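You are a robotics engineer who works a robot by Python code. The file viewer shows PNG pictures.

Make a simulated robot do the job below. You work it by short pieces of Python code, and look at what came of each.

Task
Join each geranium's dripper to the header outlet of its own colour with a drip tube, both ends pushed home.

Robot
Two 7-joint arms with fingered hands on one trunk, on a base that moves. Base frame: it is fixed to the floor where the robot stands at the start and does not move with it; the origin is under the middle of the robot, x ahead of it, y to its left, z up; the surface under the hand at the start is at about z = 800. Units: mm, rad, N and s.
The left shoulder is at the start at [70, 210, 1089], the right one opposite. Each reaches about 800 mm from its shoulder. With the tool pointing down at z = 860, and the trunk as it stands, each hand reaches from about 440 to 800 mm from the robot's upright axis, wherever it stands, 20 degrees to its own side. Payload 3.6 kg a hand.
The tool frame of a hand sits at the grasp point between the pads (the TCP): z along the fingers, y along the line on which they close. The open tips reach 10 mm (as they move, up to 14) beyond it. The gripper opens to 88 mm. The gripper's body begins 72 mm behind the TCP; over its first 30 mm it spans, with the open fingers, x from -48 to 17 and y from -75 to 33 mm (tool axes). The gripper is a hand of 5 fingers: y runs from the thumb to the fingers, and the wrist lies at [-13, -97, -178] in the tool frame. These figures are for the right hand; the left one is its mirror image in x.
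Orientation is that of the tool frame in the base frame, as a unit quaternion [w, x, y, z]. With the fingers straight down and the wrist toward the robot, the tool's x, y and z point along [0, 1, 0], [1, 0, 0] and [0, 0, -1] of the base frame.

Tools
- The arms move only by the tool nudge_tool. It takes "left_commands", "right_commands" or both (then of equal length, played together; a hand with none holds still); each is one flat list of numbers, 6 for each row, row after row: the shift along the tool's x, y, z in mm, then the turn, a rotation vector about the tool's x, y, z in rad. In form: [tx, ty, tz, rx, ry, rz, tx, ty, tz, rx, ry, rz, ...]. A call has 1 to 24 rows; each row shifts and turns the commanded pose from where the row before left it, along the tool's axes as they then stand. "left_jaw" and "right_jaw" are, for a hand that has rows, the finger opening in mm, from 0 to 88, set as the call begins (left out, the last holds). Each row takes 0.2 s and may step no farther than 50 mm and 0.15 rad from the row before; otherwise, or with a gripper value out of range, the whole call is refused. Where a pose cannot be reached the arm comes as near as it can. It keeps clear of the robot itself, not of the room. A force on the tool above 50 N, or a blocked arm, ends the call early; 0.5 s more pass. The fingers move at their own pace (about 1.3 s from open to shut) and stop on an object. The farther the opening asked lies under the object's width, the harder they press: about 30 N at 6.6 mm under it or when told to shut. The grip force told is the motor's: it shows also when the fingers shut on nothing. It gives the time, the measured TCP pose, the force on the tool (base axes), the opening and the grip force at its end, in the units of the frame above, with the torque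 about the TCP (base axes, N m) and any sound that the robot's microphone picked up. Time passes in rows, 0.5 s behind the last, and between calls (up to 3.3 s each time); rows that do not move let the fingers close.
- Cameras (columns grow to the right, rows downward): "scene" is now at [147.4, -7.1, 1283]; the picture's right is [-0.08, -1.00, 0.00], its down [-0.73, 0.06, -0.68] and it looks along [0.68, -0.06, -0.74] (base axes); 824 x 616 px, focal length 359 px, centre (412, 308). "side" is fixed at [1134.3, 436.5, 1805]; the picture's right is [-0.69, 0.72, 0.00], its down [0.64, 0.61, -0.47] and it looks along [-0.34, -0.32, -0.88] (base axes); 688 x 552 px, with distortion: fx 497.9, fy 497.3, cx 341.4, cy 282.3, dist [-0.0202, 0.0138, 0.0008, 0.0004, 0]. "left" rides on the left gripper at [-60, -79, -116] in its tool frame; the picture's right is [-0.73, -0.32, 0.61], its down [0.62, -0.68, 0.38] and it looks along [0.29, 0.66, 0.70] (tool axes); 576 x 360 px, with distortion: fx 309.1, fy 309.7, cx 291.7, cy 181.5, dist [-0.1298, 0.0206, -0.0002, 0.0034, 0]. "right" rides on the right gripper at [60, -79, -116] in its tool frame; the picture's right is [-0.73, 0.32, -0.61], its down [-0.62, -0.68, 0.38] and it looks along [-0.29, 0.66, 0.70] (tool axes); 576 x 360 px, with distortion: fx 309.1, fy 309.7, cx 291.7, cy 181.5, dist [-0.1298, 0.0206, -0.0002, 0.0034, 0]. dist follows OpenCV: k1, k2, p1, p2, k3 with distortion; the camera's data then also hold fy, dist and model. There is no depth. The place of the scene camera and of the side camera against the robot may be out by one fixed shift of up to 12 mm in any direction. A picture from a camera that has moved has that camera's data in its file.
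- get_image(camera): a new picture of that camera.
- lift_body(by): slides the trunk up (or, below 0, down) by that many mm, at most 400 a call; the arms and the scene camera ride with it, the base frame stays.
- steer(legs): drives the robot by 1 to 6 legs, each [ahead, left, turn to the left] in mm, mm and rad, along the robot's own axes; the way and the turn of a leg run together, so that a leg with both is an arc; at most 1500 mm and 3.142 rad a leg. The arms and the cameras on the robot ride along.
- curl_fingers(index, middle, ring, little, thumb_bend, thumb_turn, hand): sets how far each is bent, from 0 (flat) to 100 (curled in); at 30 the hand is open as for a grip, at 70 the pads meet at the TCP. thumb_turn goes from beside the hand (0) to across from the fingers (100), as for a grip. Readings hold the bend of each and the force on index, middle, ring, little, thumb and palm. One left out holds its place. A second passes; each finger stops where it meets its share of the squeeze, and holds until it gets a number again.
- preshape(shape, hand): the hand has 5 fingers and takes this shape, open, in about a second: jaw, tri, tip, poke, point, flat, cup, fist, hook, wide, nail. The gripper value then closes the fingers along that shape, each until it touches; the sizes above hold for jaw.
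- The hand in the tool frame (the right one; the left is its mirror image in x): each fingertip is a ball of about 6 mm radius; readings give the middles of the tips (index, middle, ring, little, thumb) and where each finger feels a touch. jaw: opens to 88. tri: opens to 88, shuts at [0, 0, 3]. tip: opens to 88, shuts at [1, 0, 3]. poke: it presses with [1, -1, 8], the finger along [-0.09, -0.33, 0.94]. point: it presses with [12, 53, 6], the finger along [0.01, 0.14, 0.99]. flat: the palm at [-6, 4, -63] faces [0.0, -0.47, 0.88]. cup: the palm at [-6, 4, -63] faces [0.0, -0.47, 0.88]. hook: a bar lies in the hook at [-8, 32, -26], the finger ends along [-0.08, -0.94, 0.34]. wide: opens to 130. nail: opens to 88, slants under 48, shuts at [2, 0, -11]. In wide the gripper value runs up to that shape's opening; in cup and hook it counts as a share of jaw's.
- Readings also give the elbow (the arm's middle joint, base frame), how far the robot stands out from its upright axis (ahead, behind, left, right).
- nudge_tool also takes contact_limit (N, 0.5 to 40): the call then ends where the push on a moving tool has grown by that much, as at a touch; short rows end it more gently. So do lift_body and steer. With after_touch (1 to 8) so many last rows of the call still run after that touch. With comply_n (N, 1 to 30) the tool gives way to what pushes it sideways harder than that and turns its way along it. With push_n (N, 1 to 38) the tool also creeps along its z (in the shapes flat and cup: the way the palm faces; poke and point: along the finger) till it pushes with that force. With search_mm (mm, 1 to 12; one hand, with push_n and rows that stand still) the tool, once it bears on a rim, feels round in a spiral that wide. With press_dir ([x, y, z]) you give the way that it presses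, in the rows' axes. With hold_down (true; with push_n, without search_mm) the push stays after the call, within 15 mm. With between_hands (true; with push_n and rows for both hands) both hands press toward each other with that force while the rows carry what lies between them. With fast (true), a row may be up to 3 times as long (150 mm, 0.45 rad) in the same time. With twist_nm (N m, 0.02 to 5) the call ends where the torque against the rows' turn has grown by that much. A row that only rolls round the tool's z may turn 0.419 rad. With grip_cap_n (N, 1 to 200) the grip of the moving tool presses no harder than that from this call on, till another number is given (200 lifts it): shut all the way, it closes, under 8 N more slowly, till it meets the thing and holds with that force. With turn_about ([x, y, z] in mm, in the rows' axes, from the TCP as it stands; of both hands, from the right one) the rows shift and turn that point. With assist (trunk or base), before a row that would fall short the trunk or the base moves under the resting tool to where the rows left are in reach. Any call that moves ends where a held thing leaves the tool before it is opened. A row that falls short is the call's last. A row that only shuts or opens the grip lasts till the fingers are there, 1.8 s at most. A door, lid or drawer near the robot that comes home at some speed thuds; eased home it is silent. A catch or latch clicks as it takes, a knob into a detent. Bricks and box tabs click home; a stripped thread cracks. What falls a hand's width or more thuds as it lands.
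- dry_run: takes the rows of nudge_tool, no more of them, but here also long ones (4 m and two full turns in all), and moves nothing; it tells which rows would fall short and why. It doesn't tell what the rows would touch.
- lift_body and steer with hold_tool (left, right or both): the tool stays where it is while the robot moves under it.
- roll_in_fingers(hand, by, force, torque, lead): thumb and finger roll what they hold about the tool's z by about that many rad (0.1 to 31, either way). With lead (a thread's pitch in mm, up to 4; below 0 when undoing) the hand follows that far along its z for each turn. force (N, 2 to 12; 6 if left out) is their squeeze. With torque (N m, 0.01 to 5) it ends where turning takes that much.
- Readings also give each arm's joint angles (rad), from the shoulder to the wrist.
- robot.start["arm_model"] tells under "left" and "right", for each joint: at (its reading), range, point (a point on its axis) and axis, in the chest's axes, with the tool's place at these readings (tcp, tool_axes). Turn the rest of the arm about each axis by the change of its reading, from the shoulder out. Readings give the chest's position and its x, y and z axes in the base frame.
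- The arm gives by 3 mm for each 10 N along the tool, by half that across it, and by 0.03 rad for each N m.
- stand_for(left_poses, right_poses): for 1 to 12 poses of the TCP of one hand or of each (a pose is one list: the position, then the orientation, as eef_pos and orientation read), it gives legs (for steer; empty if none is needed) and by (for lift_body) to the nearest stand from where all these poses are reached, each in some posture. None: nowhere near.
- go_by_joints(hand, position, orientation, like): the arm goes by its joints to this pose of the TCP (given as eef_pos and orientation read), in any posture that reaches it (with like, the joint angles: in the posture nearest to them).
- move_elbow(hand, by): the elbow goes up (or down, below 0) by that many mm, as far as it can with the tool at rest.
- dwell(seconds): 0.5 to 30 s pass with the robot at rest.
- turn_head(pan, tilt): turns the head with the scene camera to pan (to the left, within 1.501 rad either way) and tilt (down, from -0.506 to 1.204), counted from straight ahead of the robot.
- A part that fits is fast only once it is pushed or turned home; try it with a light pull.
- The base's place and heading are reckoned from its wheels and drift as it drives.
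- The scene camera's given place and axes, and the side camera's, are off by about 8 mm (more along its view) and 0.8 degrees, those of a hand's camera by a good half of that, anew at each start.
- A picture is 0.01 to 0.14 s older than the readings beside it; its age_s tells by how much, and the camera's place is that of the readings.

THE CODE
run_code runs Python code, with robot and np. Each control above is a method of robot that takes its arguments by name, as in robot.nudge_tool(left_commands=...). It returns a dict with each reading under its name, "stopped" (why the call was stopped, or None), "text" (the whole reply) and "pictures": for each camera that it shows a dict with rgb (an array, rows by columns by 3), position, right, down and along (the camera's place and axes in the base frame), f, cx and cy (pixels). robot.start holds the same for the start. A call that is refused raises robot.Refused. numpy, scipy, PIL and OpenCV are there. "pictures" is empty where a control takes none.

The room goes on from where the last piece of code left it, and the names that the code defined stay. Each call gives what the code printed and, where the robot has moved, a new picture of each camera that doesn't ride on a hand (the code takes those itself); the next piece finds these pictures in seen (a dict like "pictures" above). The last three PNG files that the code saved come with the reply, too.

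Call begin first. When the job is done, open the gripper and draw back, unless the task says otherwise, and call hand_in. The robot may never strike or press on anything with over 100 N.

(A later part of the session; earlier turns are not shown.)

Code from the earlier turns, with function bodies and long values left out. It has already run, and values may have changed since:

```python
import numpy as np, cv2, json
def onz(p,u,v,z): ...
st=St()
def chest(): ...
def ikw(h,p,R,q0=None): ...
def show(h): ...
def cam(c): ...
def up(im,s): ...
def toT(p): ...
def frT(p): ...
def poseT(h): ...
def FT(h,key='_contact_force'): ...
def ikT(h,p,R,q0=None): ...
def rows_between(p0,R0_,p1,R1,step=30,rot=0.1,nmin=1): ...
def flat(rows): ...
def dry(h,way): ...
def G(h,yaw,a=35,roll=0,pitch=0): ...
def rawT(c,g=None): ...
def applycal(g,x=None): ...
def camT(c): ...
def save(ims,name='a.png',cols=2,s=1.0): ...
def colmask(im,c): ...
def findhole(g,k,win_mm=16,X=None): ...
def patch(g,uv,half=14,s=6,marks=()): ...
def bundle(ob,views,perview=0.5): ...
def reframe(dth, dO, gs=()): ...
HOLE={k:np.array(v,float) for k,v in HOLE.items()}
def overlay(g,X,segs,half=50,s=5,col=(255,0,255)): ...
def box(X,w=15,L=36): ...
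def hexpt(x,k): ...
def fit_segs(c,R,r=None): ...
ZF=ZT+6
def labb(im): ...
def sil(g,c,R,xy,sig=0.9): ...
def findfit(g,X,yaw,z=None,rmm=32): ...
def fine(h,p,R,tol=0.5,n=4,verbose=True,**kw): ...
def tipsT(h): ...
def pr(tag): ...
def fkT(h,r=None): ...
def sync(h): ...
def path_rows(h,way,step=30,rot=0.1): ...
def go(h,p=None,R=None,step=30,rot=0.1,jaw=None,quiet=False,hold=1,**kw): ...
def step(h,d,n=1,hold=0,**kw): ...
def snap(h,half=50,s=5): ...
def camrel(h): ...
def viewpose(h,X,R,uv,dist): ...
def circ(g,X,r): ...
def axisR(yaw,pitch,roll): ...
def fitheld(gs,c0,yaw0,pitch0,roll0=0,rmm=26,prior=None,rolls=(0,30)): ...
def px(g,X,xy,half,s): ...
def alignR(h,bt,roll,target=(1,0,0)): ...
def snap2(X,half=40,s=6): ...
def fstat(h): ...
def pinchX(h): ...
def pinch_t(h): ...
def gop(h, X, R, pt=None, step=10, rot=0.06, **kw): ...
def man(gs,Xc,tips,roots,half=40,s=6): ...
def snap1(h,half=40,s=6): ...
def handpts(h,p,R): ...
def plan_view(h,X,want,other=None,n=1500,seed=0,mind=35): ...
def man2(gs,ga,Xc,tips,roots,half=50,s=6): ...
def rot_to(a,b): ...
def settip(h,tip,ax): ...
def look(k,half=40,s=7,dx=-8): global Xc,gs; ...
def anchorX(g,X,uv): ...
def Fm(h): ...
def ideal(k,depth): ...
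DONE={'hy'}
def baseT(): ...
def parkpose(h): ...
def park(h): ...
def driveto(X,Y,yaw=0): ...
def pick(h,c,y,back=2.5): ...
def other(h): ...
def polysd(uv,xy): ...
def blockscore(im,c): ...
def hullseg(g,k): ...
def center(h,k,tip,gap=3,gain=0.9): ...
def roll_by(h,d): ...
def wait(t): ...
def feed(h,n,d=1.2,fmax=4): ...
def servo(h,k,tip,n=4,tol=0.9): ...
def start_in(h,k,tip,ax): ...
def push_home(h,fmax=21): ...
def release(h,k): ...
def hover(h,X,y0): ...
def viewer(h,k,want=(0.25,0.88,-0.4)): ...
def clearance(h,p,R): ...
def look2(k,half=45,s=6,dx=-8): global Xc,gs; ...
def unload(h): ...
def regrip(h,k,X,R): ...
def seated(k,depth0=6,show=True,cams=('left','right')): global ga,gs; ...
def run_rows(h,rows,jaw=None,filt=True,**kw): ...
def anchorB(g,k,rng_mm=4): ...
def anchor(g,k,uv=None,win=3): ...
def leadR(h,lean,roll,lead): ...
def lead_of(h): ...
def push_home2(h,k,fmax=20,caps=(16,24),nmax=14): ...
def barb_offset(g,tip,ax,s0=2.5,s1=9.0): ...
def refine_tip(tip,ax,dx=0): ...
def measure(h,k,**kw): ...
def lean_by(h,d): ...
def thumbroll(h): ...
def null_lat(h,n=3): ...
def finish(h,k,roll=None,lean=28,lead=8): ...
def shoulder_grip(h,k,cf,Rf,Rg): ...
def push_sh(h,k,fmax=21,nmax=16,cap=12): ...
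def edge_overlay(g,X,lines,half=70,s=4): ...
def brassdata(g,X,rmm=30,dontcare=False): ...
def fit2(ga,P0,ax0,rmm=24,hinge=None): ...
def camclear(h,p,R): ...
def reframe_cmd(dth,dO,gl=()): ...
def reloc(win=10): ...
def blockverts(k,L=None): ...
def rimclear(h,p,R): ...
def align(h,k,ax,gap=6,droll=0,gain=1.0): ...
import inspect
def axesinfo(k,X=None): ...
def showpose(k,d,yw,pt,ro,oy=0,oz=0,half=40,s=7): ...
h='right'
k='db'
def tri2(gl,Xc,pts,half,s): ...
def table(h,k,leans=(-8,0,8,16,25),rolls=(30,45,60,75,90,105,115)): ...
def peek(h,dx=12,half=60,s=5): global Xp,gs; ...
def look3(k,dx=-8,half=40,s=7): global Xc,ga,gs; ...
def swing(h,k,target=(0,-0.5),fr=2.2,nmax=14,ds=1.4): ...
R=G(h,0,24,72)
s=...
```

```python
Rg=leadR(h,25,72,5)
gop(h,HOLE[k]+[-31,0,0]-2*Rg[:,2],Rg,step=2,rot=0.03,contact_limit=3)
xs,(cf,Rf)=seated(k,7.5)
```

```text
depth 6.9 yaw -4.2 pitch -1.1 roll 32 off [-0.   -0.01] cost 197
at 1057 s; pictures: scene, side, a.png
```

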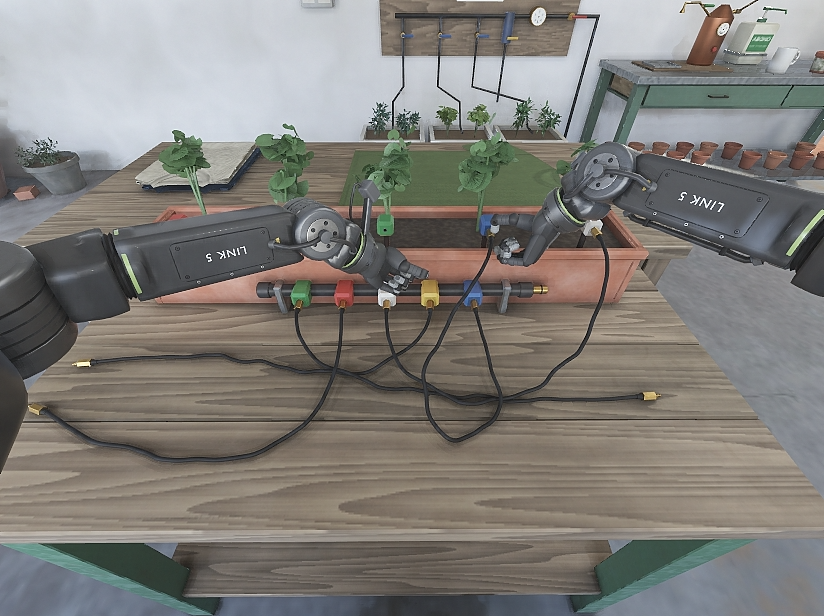

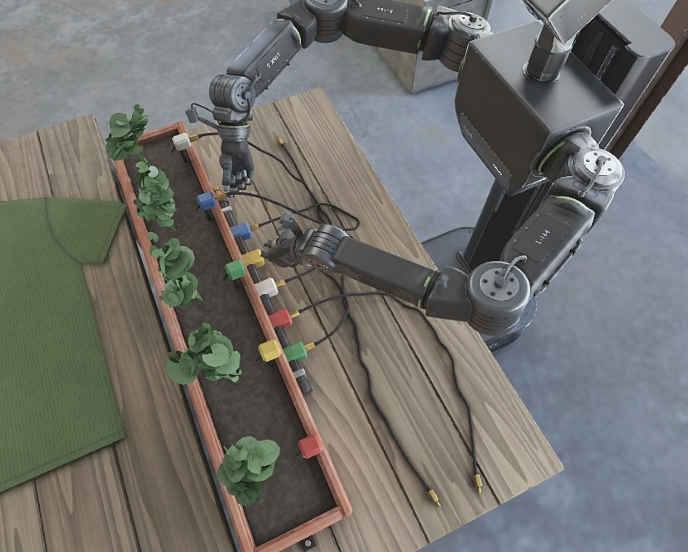

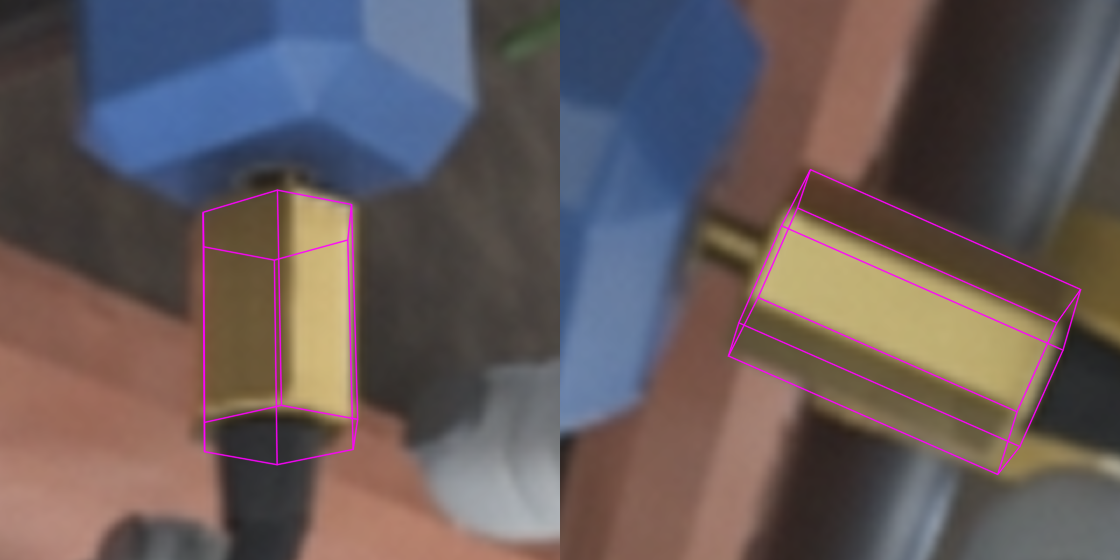

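```python
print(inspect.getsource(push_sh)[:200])
shoulder_grip(h,k,cf,Rf,Rg)
print(pinchX(h)-HOLE[k]);look3(k,dx=-16,half=45,s=6)
```

```text
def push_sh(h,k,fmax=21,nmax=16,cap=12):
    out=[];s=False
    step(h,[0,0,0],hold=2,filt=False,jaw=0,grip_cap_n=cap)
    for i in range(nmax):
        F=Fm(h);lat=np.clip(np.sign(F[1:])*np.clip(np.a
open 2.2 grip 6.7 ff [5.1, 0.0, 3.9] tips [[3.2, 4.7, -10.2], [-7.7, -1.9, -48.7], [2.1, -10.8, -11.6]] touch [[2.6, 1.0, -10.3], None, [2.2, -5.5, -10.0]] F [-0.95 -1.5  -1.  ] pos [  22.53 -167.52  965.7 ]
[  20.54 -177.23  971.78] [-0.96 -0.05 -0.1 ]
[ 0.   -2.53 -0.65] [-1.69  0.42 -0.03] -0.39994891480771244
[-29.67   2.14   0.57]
at 1062 s; pictures: scene, side, a.png
```

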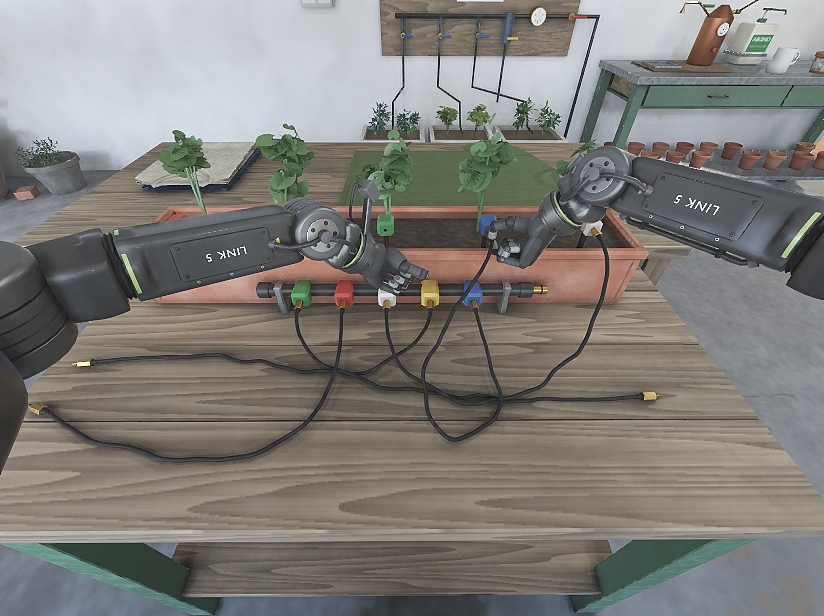

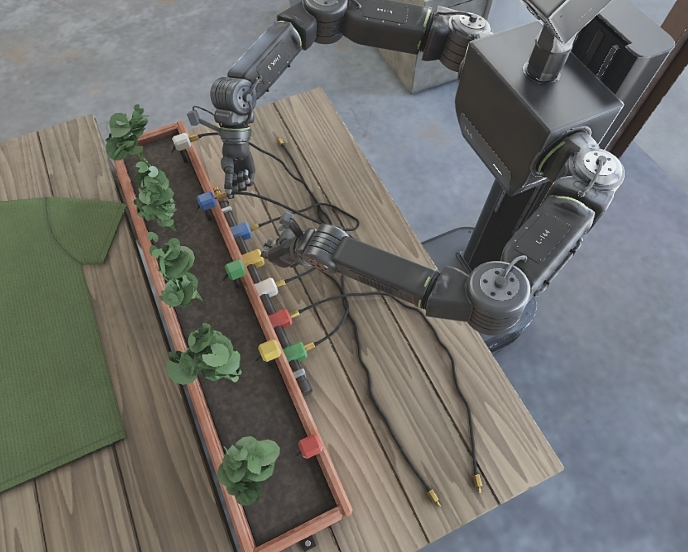

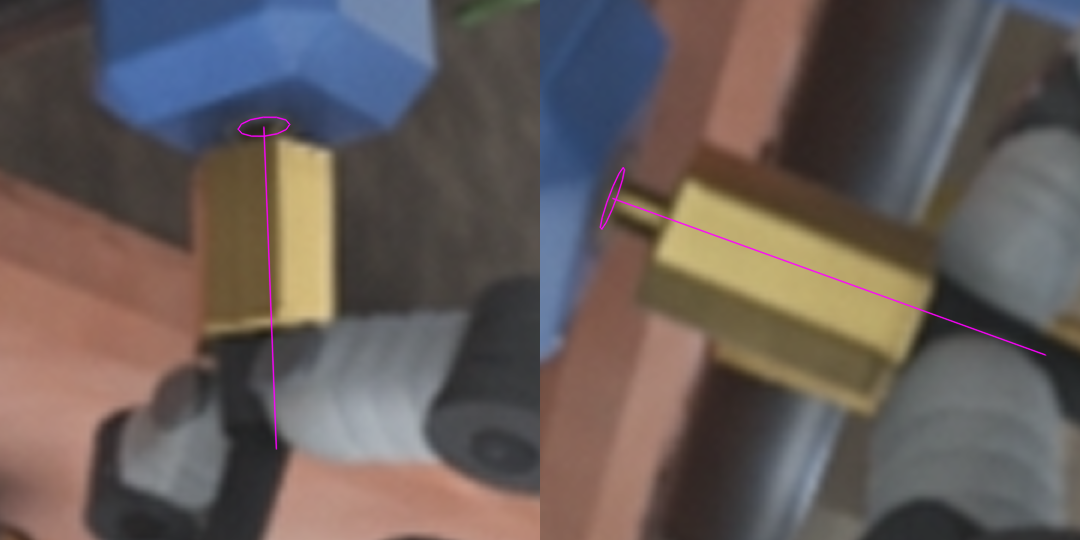

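```python
step(h,[0,-1.2,0],hold=3,filt=False);print(Fm(h),pinchX(h)-HOLE[k])
st.x0=st.cmd[h][0][0]-xs[0]
s=push_sh(h,k);print(s)
look3(k,dx=-16,half=45,s=6)
```

```text
[-1.75  0.76  0.18] [-29.61   0.47   0.57]
  > heard: snap
x-30.1 F[-3.7, 0.6, 0.3] ld-3.0 w15.7 | x-28.3 F[-9.5, 1.4, 0.3] ld-1.0 w14.5 | x-28.3 F[-10.7, 1.3, 0.1] ld-1.0 w14.5 | x-28.7 F[-12.9, 1.4, -0.1] ld-2.0 w15.0 | x-26.5 F[-13.4, 1.1, -0.5] ld-2.0 w15.0
open 1.3 grip 12.1 ff [19.5, 0.0, 9.0] tips [[4.0, 4.9, -9.8], [-7.3, -1.0, -49.9], [0.8, -9.7, -10.6]] touch [[5.8, 1.0, -5.2], None, [3.6, -6.1, -9.0]] F [-10.59   1.13   0.1 ] pos [  25.66 -169.17  964.3 ]
13.9/10.6 F[-11.1, 1.1, 0.2] | 14.9/10.8 F[-11.6, 1.3, 0.2]
True
at 1070 s; pictures: scene, side, a.png
```

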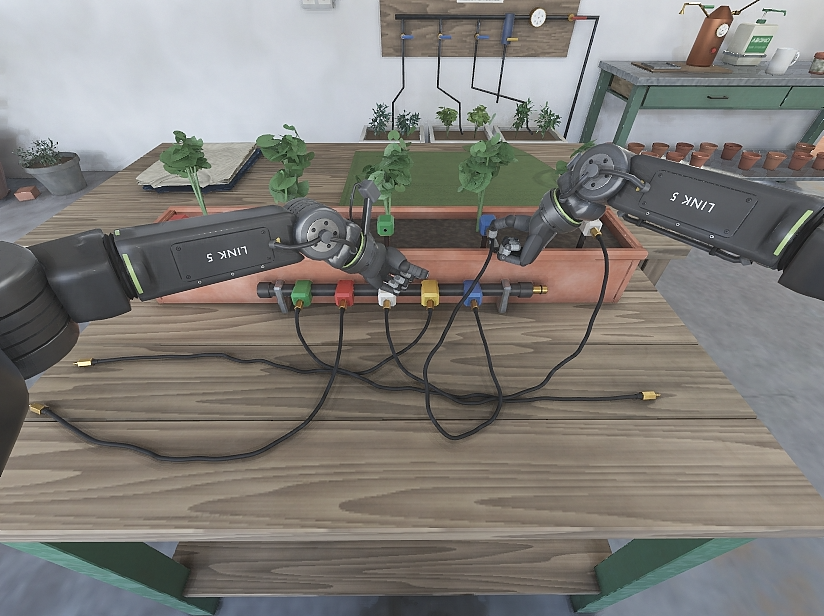

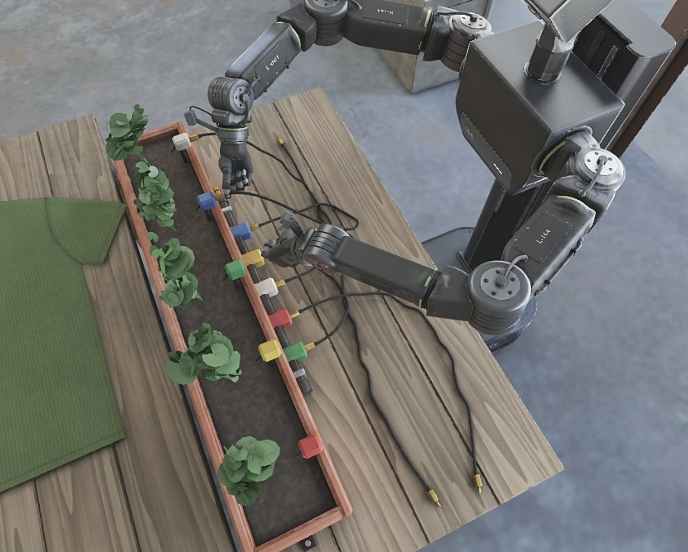

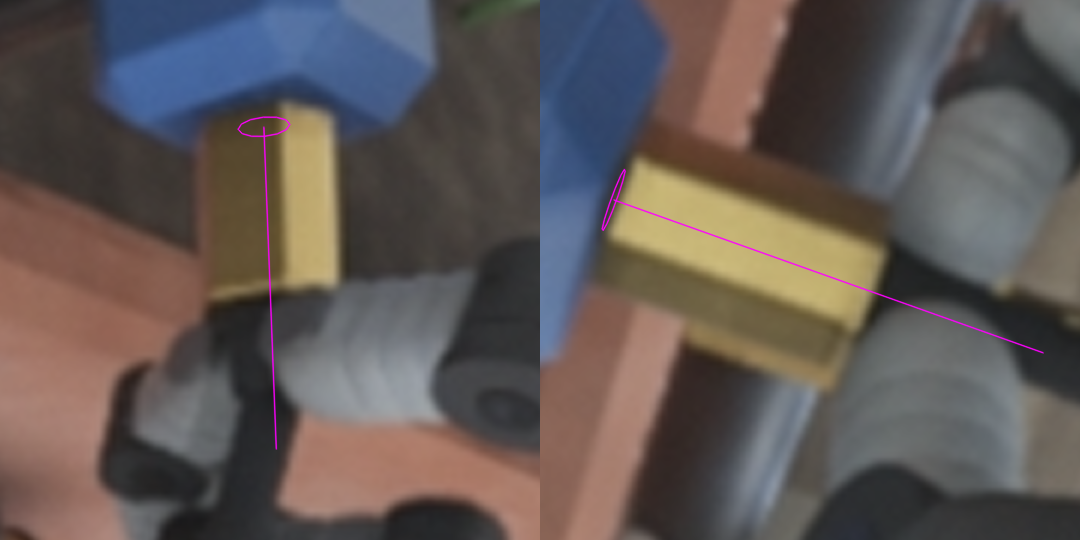

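```python
feed(h,3,1.0,fmax=14.5)
release(h,k);DONE.add(k)
xs,_=seated(k,12)
```

```text
15.9/11.1 F[-13.1, 1.2, 0.0] | 16.9/11.1 F[-16.4, 0.2, -0.0]
pull 12.4:-11.0 12.4:-6.5 12.2:-2.6 10.5:0.6 10.2:3.6
depth 12.4 yaw -1.2 pitch -1.9 roll 19 off [-0.08  0.08] cost 42
at 1081 s; pictures: scene, side, a.png
```

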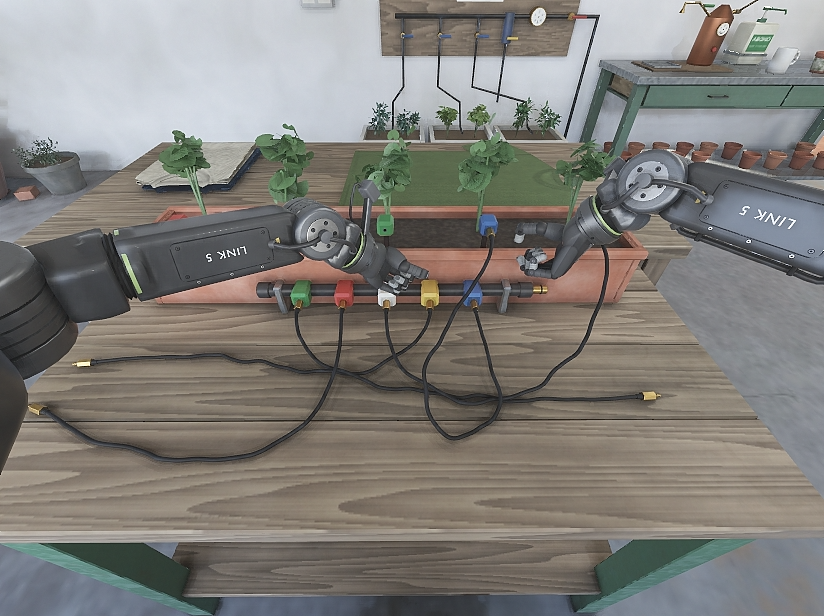

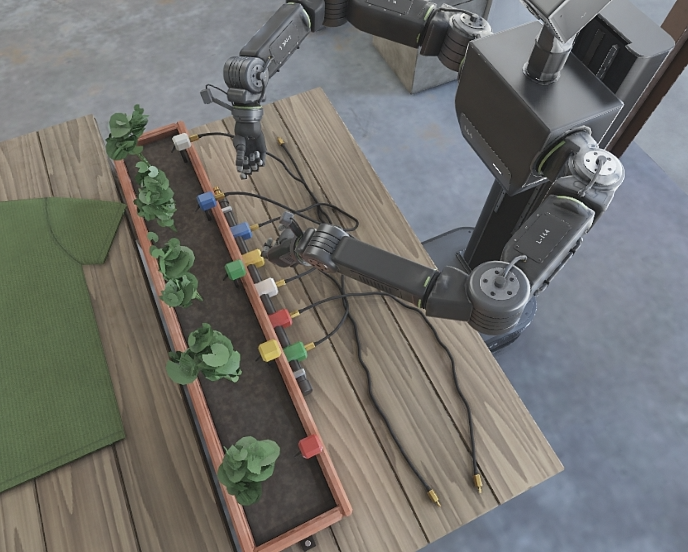

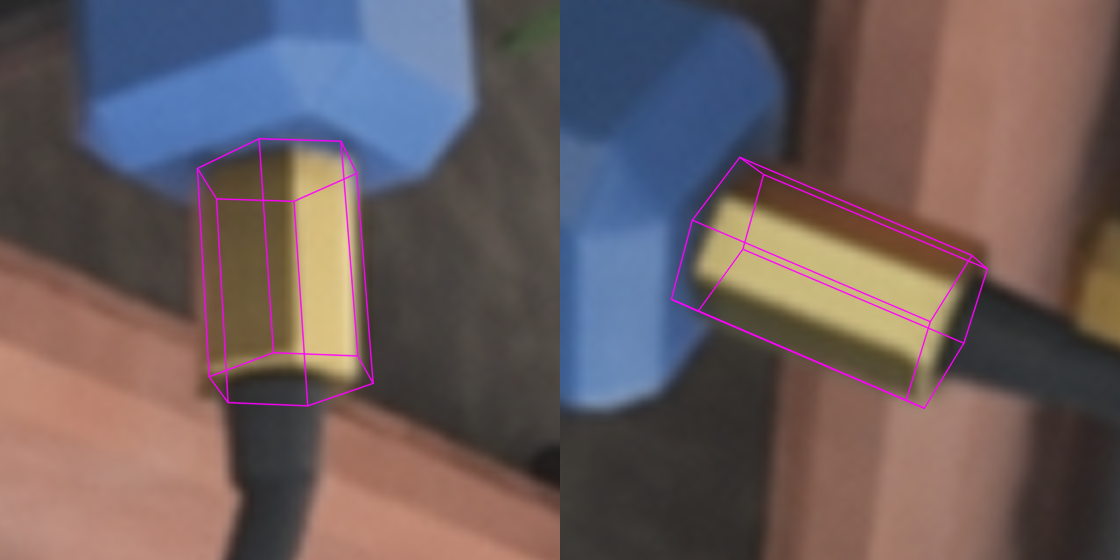

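```python
go('right',st.cmd['right'][0]+[-60,-20,60],None,quiet=True)
go('left',st.cmd['left'][0]+[-60,30,70],None,quiet=True)
park('left');park('right')
driveto(-650,-385);reloc()
g=camT('scene');im=cv2.resize(g['rgb'][270:470,100:500],None,fx=3,fy=3,interpolation=cv2.INTER_CUBIC);save([im],'a.png')
```

```text
left at [-193.91  225.33 1040.4 ] err [2.58 2.61 0.4 ] 0.004 F [ 0.48 -0.47 -0.3 ] open 24.9 grip 0.0
reloc [-2.67  2.51] deg 0.12 [(0, 'dg', 0.0), (2, 'dg', 0.0)]
base (array([-653.78, -388.67]), np.float64(-0.0013206989046055662))
at 1093 s; pictures: scene, side, a.png
```

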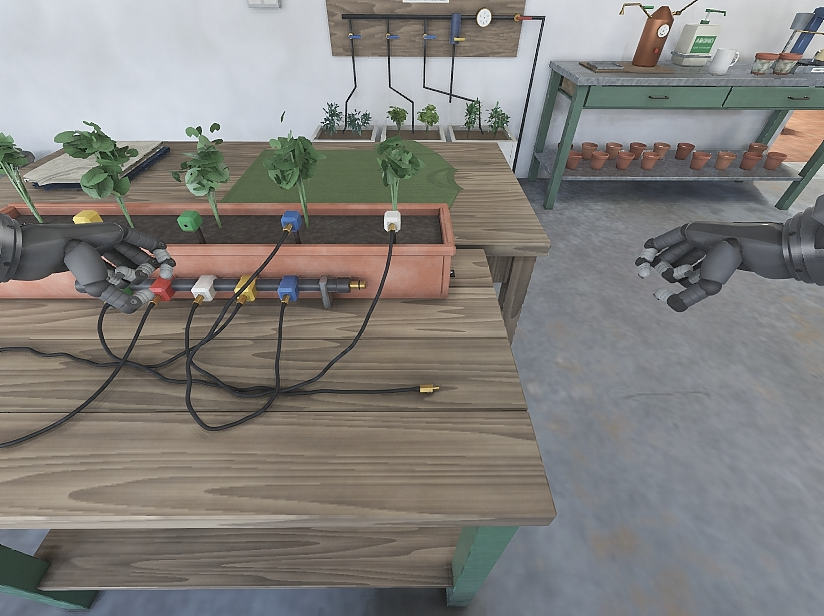

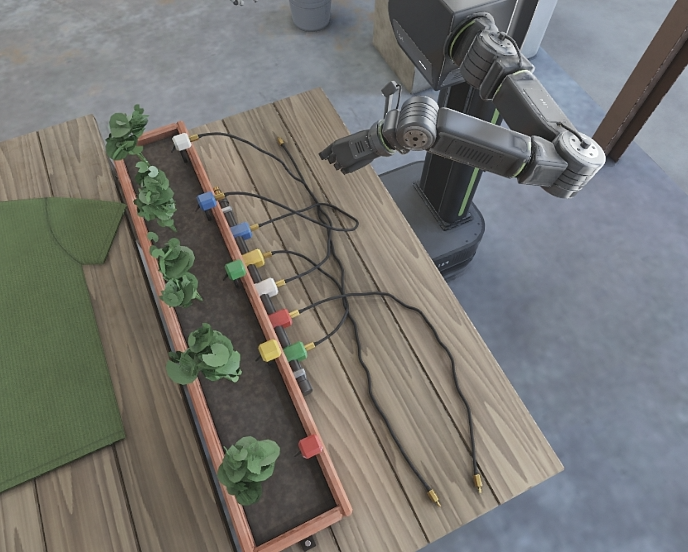

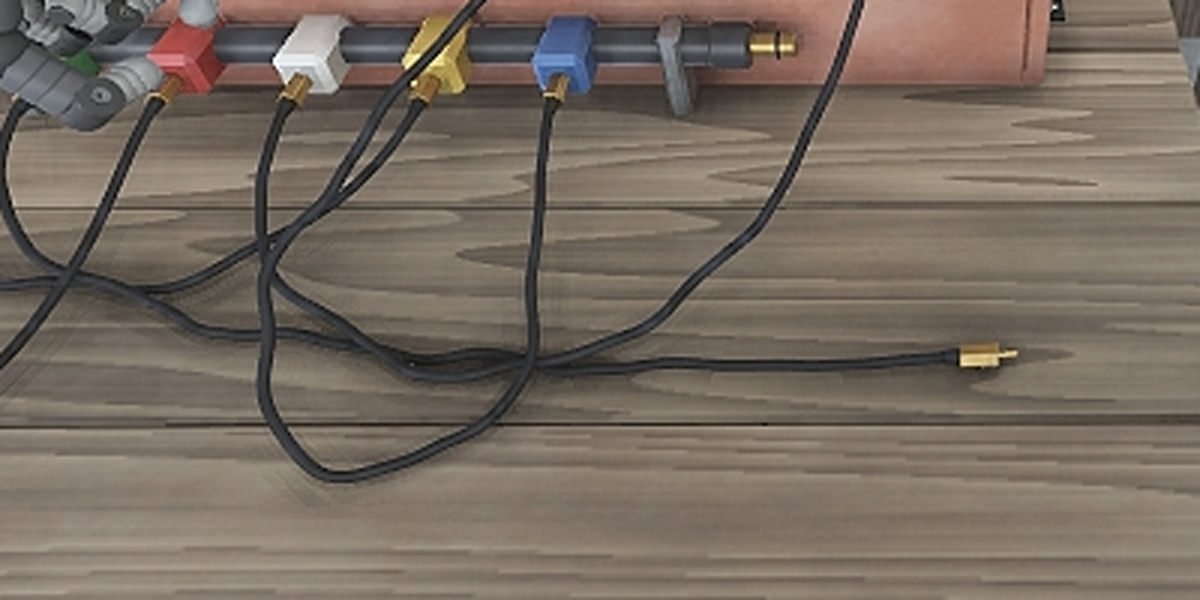

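```python
X=onz(g,426.5,388.5,ZF);X2=onz(g,439,388,ZF);print(X,X2)
h='left';k='dg'
print(ikT(h,X+[0,0,-8],G(h,-88,0,0))[1:3])
c,y,im=hover(h,X,-88);save([im],'a.png')
```

```text
[-173.37 -416.8   806.3 ] [-172.42 -436.92  806.3 ]
(np.float64(3.659699334480921e-13), np.float64(0.30390290598301783))
seen [-171.57 -415.56  806.3 ] -85.7 7
at 1097 s; pictures: scene, side, a.png
```

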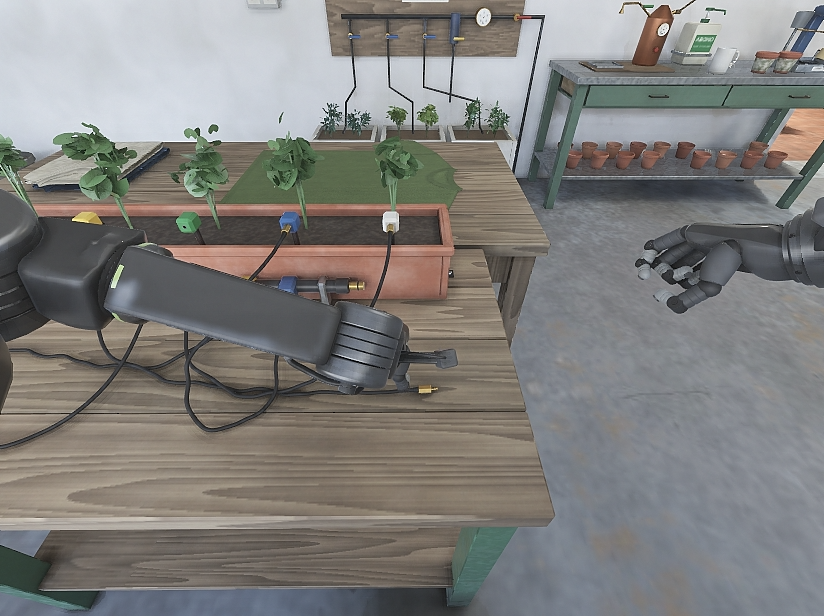

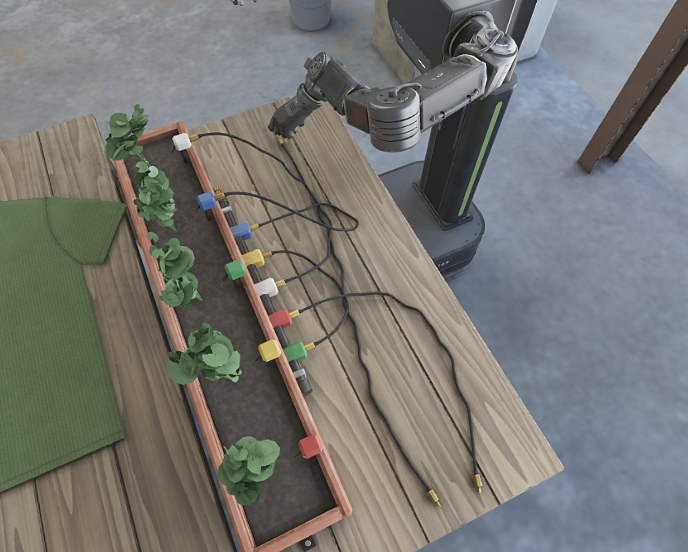

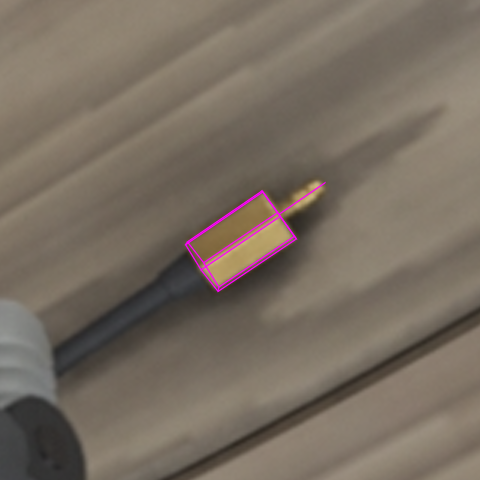

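```python
res=pick(h,c,y,back=3.5);print(res)
ims=[];snap1(h);save(ims,'a.png')
```

```text
refined [-173.13 -414.58  806.3 ] -84.3 26
STOPPED: stopped in row 10 (left hand): the force on the tool changed by as much as was asked; the commanded pose now lies on the row's line, as far along as the tool got
down [0.39 4.46 0.3 ]
open 8.4 grip 5.3 ff [3.8, 0.0, 3.7] tips [[-3.1, 8.5, -10.9], [6.8, -2.1, -47.6], [-1.3, -12.9, -11.5]] touch [[-3.0, 4.6, -11.3], None, [-2.4, -7.6, -9.8]] F [-0.73 -0.04 -0.5 ] pos [-172.78 -408.17  808.5 ]
open 6.7 grip 9.2 ff [7.0, 0.0, 7.2] tips [[-3.2, 7.8, -9.8], [6.5, -2.0, -48.9], [-1.4, -11.4, -11.6]] touch [[-3.0, 4.2, -11.1], None, [-2.4, -8.3, -11.0]] F [-0.28 -0.42 -0.2 ] pos [-172.91 -408.11  808.6 ]
(array([-172.59, -414.92,  806.3 ]), np.float64(-84.99806901221439))
at 1108 s; pictures: scene, side, a.png
```

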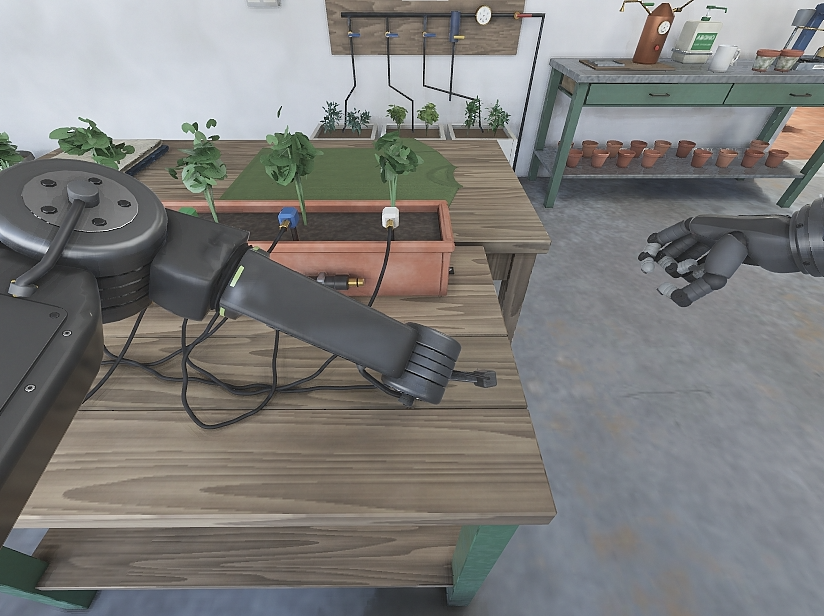

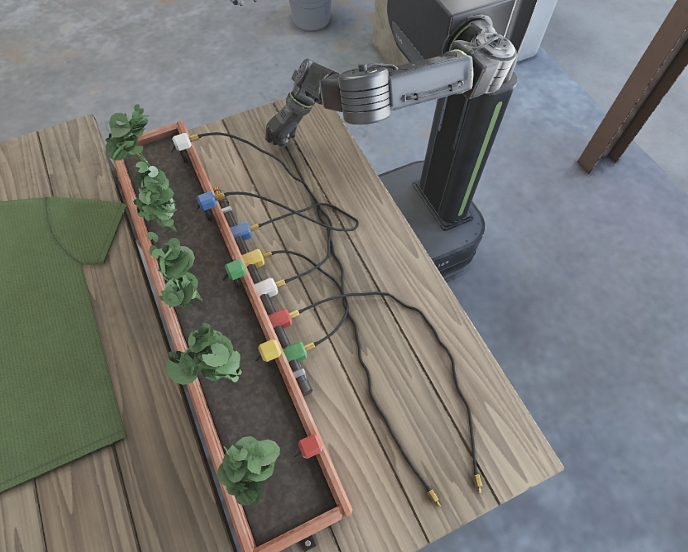

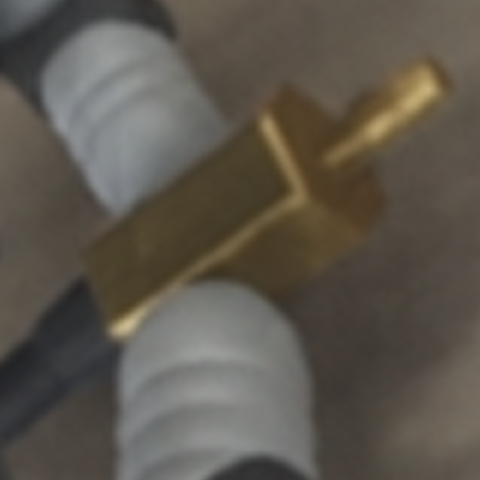

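```python
gop(h,[-185,-403,830],G(h,-98,5,0),step=8);fstat(h)
def carry(h,X,Y):
    b,_=baseT();P=pinchX(h);driveto(b[0]+X-P[0],b[1]+Y-P[1]);print(pinchX(h),baseT()[0]);fstat(h)
carry(h,-280,-355)
carry(h,-375,-285)
ims=[];snap1(h);save(ims,'a.png')
```

```text
open 6.7 grip 9.2 ff [7.1, 0.0, 7.2] tips [[-3.2, 7.8, -9.8], [6.5, -2.0, -48.9], [-1.4, -11.4, -11.6]] touch [[-3.6, 5.0, -10.5], None, [-2.7, -7.8, -11.7]] F [-0.44 -0.26 -0.8 ] pos [-182.06 -401.69  820.9 ]
[-279.33 -354.09  831.86] [-744.13 -340.77]
open 6.6 grip 9.0 ff [7.3, 0.0, 7.2] tips [[-3.2, 7.8, -9.8], [6.5, -2.0, -48.9], [-1.4, -11.4, -11.6]] touch [[-1.9, 4.0, -10.9], None, [-1.0, -8.5, -11.0]] F [-0.34 -0.23 -1.4 ] pos [-277.36 -352.98  821.  ]
[-373.32 -289.56  832.87] [-840.28 -274.87]
open 7.3 grip 9.0 ff [7.4, 0.0, 7.4] tips [[-4.8, 8.6, -11.2], [6.5, -2.0, -48.9], [-1.2, -11.6, -11.7]] touch [[-2.3, 3.9, -10.7], None, [-2.5, -8.4, -11.3]] F [-0.15 -0.48 -0.3 ] pos [-371.57 -287.78  821.2 ]
at 1113 s; pictures: scene, side, a.png
```

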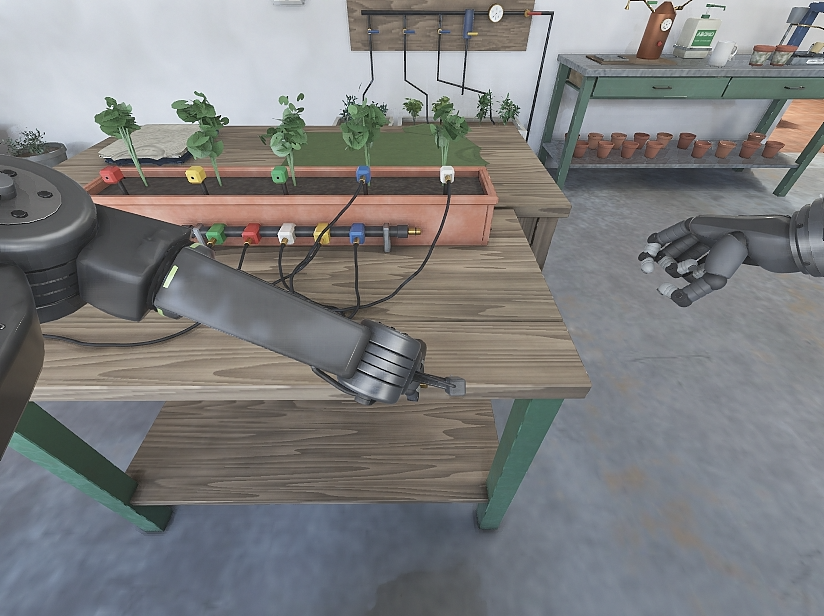

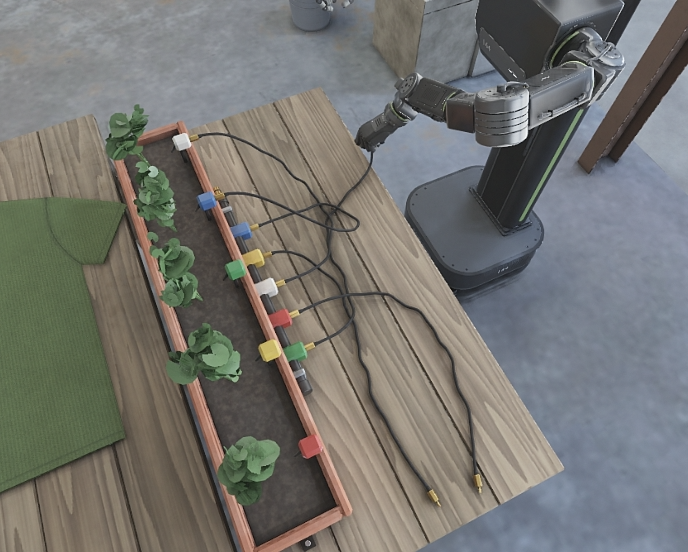

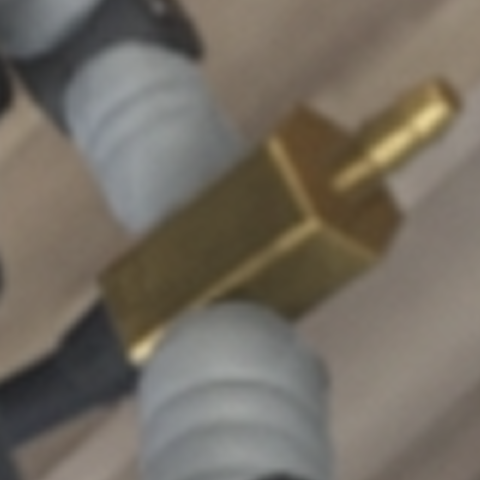

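```python
gop(h,pinchX(h)+[0,0,15],G(h,-108,5,0),step=8)
carry(h,-470,-190)
carry(h,-540,-75)
ims=[];snap1(h);save(ims,'a.png')
```

```text
[-470.35 -189.49  848.07] [-939.35 -173.63]
open 6.9 grip 9.2 ff [7.7, 0.0, 7.8] tips [[-4.7, 7.7, -10.8], [6.5, -2.0, -48.9], [-1.2, -11.6, -11.7]] touch [[-3.5, 4.3, -11.2], None, [-2.2, -8.8, -11.1]] F [-0.99  0.39 -0.4 ] pos [-467.92 -188.23  836.6 ]
[-539.45  -74.28  848.14] [-1004.62   -59.96]
open 6.9 grip 9.5 ff [8.1, 0.0, 7.9] tips [[-4.7, 7.7, -10.8], [6.5, -2.0, -48.9], [-2.8, -11.6, -12.1]] touch [[-4.4, 3.5, -10.3], None, [-3.9, -7.5, -11.1]] F [-0.02 -0.85 -1.  ] pos [-536.74  -72.32  836.4 ]
at 1119 s; pictures: scene, side, a.png
```

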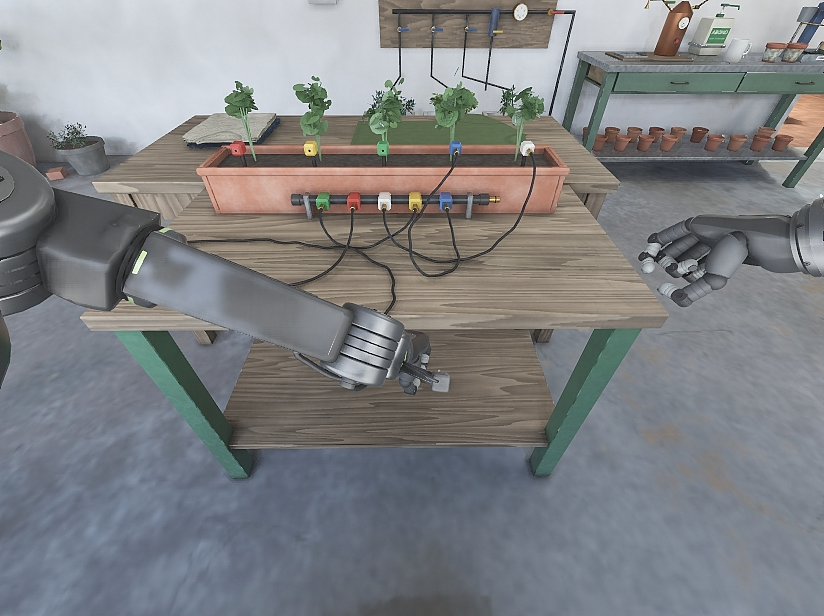

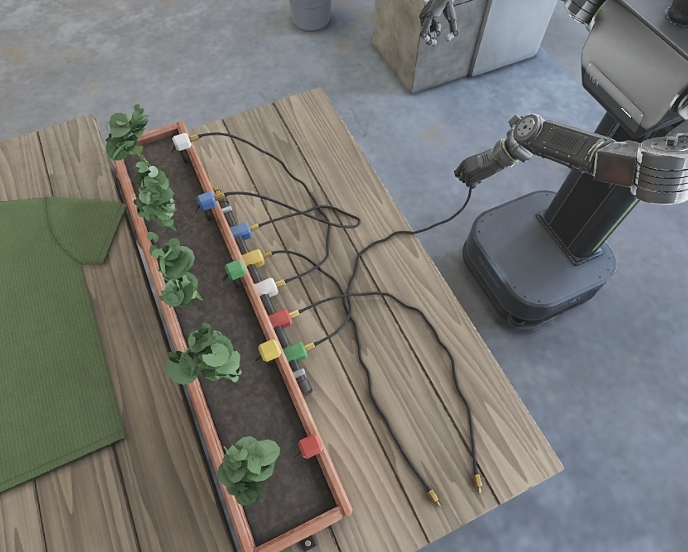

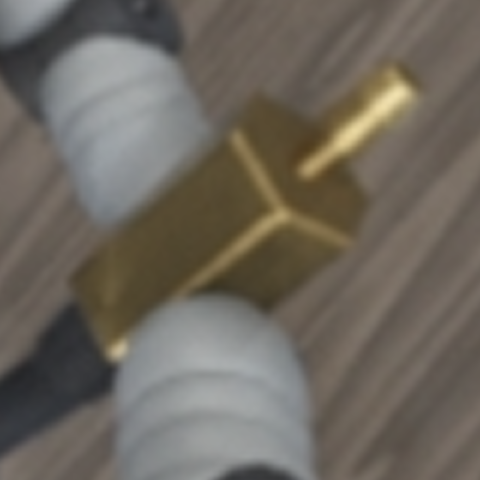

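```python
gop(h,[-500,-85,950],G(h,-88,12,10),step=12);fstat(h)
carry(h,-370,-130)
gop(h,[-340,-120,975],G(h,-55,20,30),step=12);fstat(h)
ims=[];snap1(h);save(ims,'a.png')
```

```text
open 6.9 grip 9.2 ff [8.0, 0.0, 7.9] tips [[-4.7, 7.7, -10.8], [6.5, -2.0, -48.9], [-3.8, -12.1, -11.6]] touch [[-4.3, 4.5, -11.3], None, [-4.2, -8.2, -11.1]] F [-0.93  0.52 -0.8 ] pos [-501.51  -83.23  938.8 ]
[-366.7  -131.14  947.96] [-872.24 -102.29]
open 6.4 grip 8.5 ff [8.1, 0.1, 8.4] tips [[-5.4, 7.2, -10.0], [6.5, -2.0, -48.9], [-2.5, -12.0, -12.1]] touch [[-3.7, 3.6, -10.7], None, [-3.2, -7.5, -11.2]] F [-0.35  0.41  0.2 ] pos [-366.47 -129.49  936.1 ]
  gop err [-2.86  2.43  1.76] F [-0.45  0.37 -0.8 ]
open 6.4 grip 9.6 ff [8.5, 0.0, 8.4] tips [[-5.4, 7.2, -10.0], [6.5, -2.0, -48.9], [-1.8, -12.3, -12.2]] touch [[-2.2, 3.7, -10.6], None, [-1.1, -7.6, -10.9]] F [-0.45  0.37 -0.8 ] pos [-345.92 -119.81  965.4 ]
at 1126 s; pictures: scene, side, a.png
```

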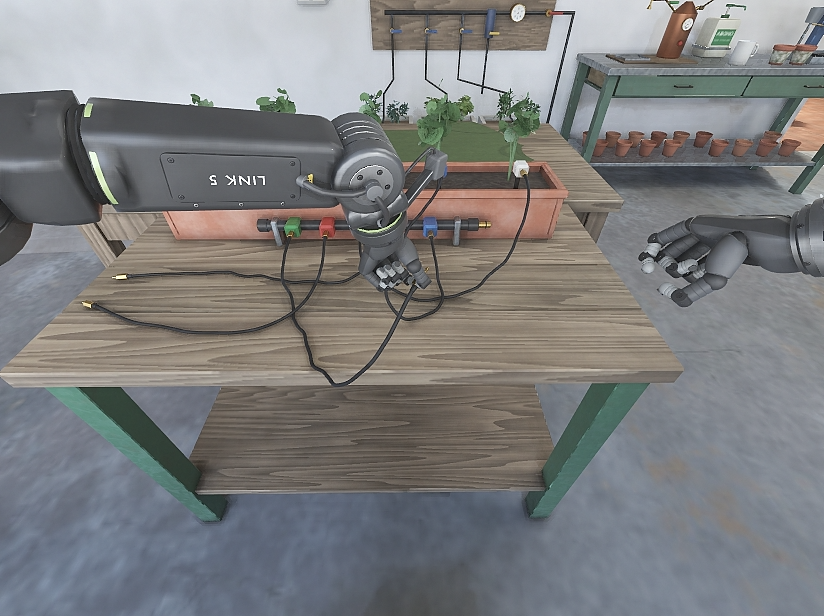

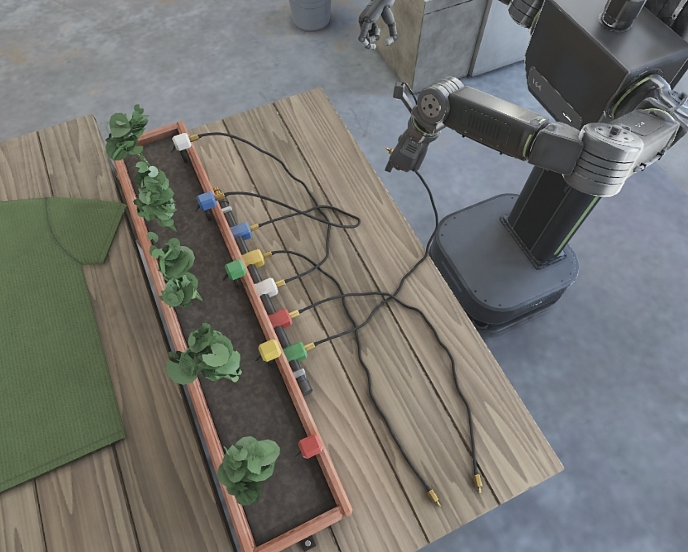

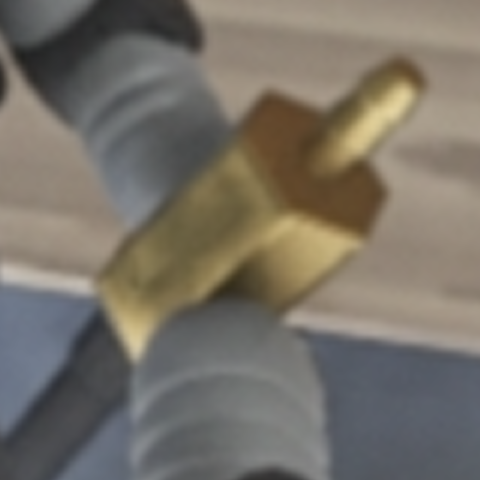

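```python
gop(h,[-360,-10,975],G(h,-28,24,55),step=12);fstat(h)
driveto(-638,-135);fstat(h);print(pinchX(h))
gop(h,[-80,-5,972],G(h,-4,25,72),step=10);reloc()
gop(h,HOLE[k]+[-50,0,-1],G(h,0,25,75),step=10);fstat(h)
ims=[];snap1(h);save(ims,'a.png')
```

```text
open 6.2 grip 8.8 ff [7.8, 0.0, 7.8] tips [[-4.1, 7.4, -11.2], [6.5, -2.0, -48.9], [-2.2, -11.8, -10.5]] touch [[-3.8, 4.3, -9.5], None, [-3.6, -8.2, -9.4]] F [-0.04  0.41 -0.9 ] pos [-362.89  -17.76  964.9 ]
open 6.6 grip 9.7 ff [8.6, 0.0, 8.5] tips [[-2.6, 8.0, -11.1], [6.5, -2.0, -48.9], [-2.5, -11.7, -10.9]] touch [[-1.5, 3.8, -10.4], None, [-3.8, -8.0, -10.5]] F [-0.02 -0.54 -0.4 ] pos [-131.16  -52.86  966.3 ]
[-129.28  -44.77  974.17]
reloc [-2.15  5.64] deg 0.20 [(0, 'dg', 0.0), (1, 'dg', 0.1), (2, 'dg', 0.1)]
base (array([-638.92, -140.61]), np.float64(-0.003815134800567943))
  gop err [ 0.47 -2.94  0.46] F [-0.07  0.51 -0.7 ]
open 6.6 grip 9.1 ff [8.4, 0.1, 8.1] tips [[-2.9, 8.3, -10.5], [6.5, -2.0, -48.9], [-2.1, -11.9, -10.5]] touch [[-1.3, 4.1, -9.5], None, [-1.2, -8.9, -10.4]] F [-0.07  0.51 -0.7 ] pos [  2.81 -12.7  965.3 ]
at 1137 s; pictures: scene, side, a.png
```

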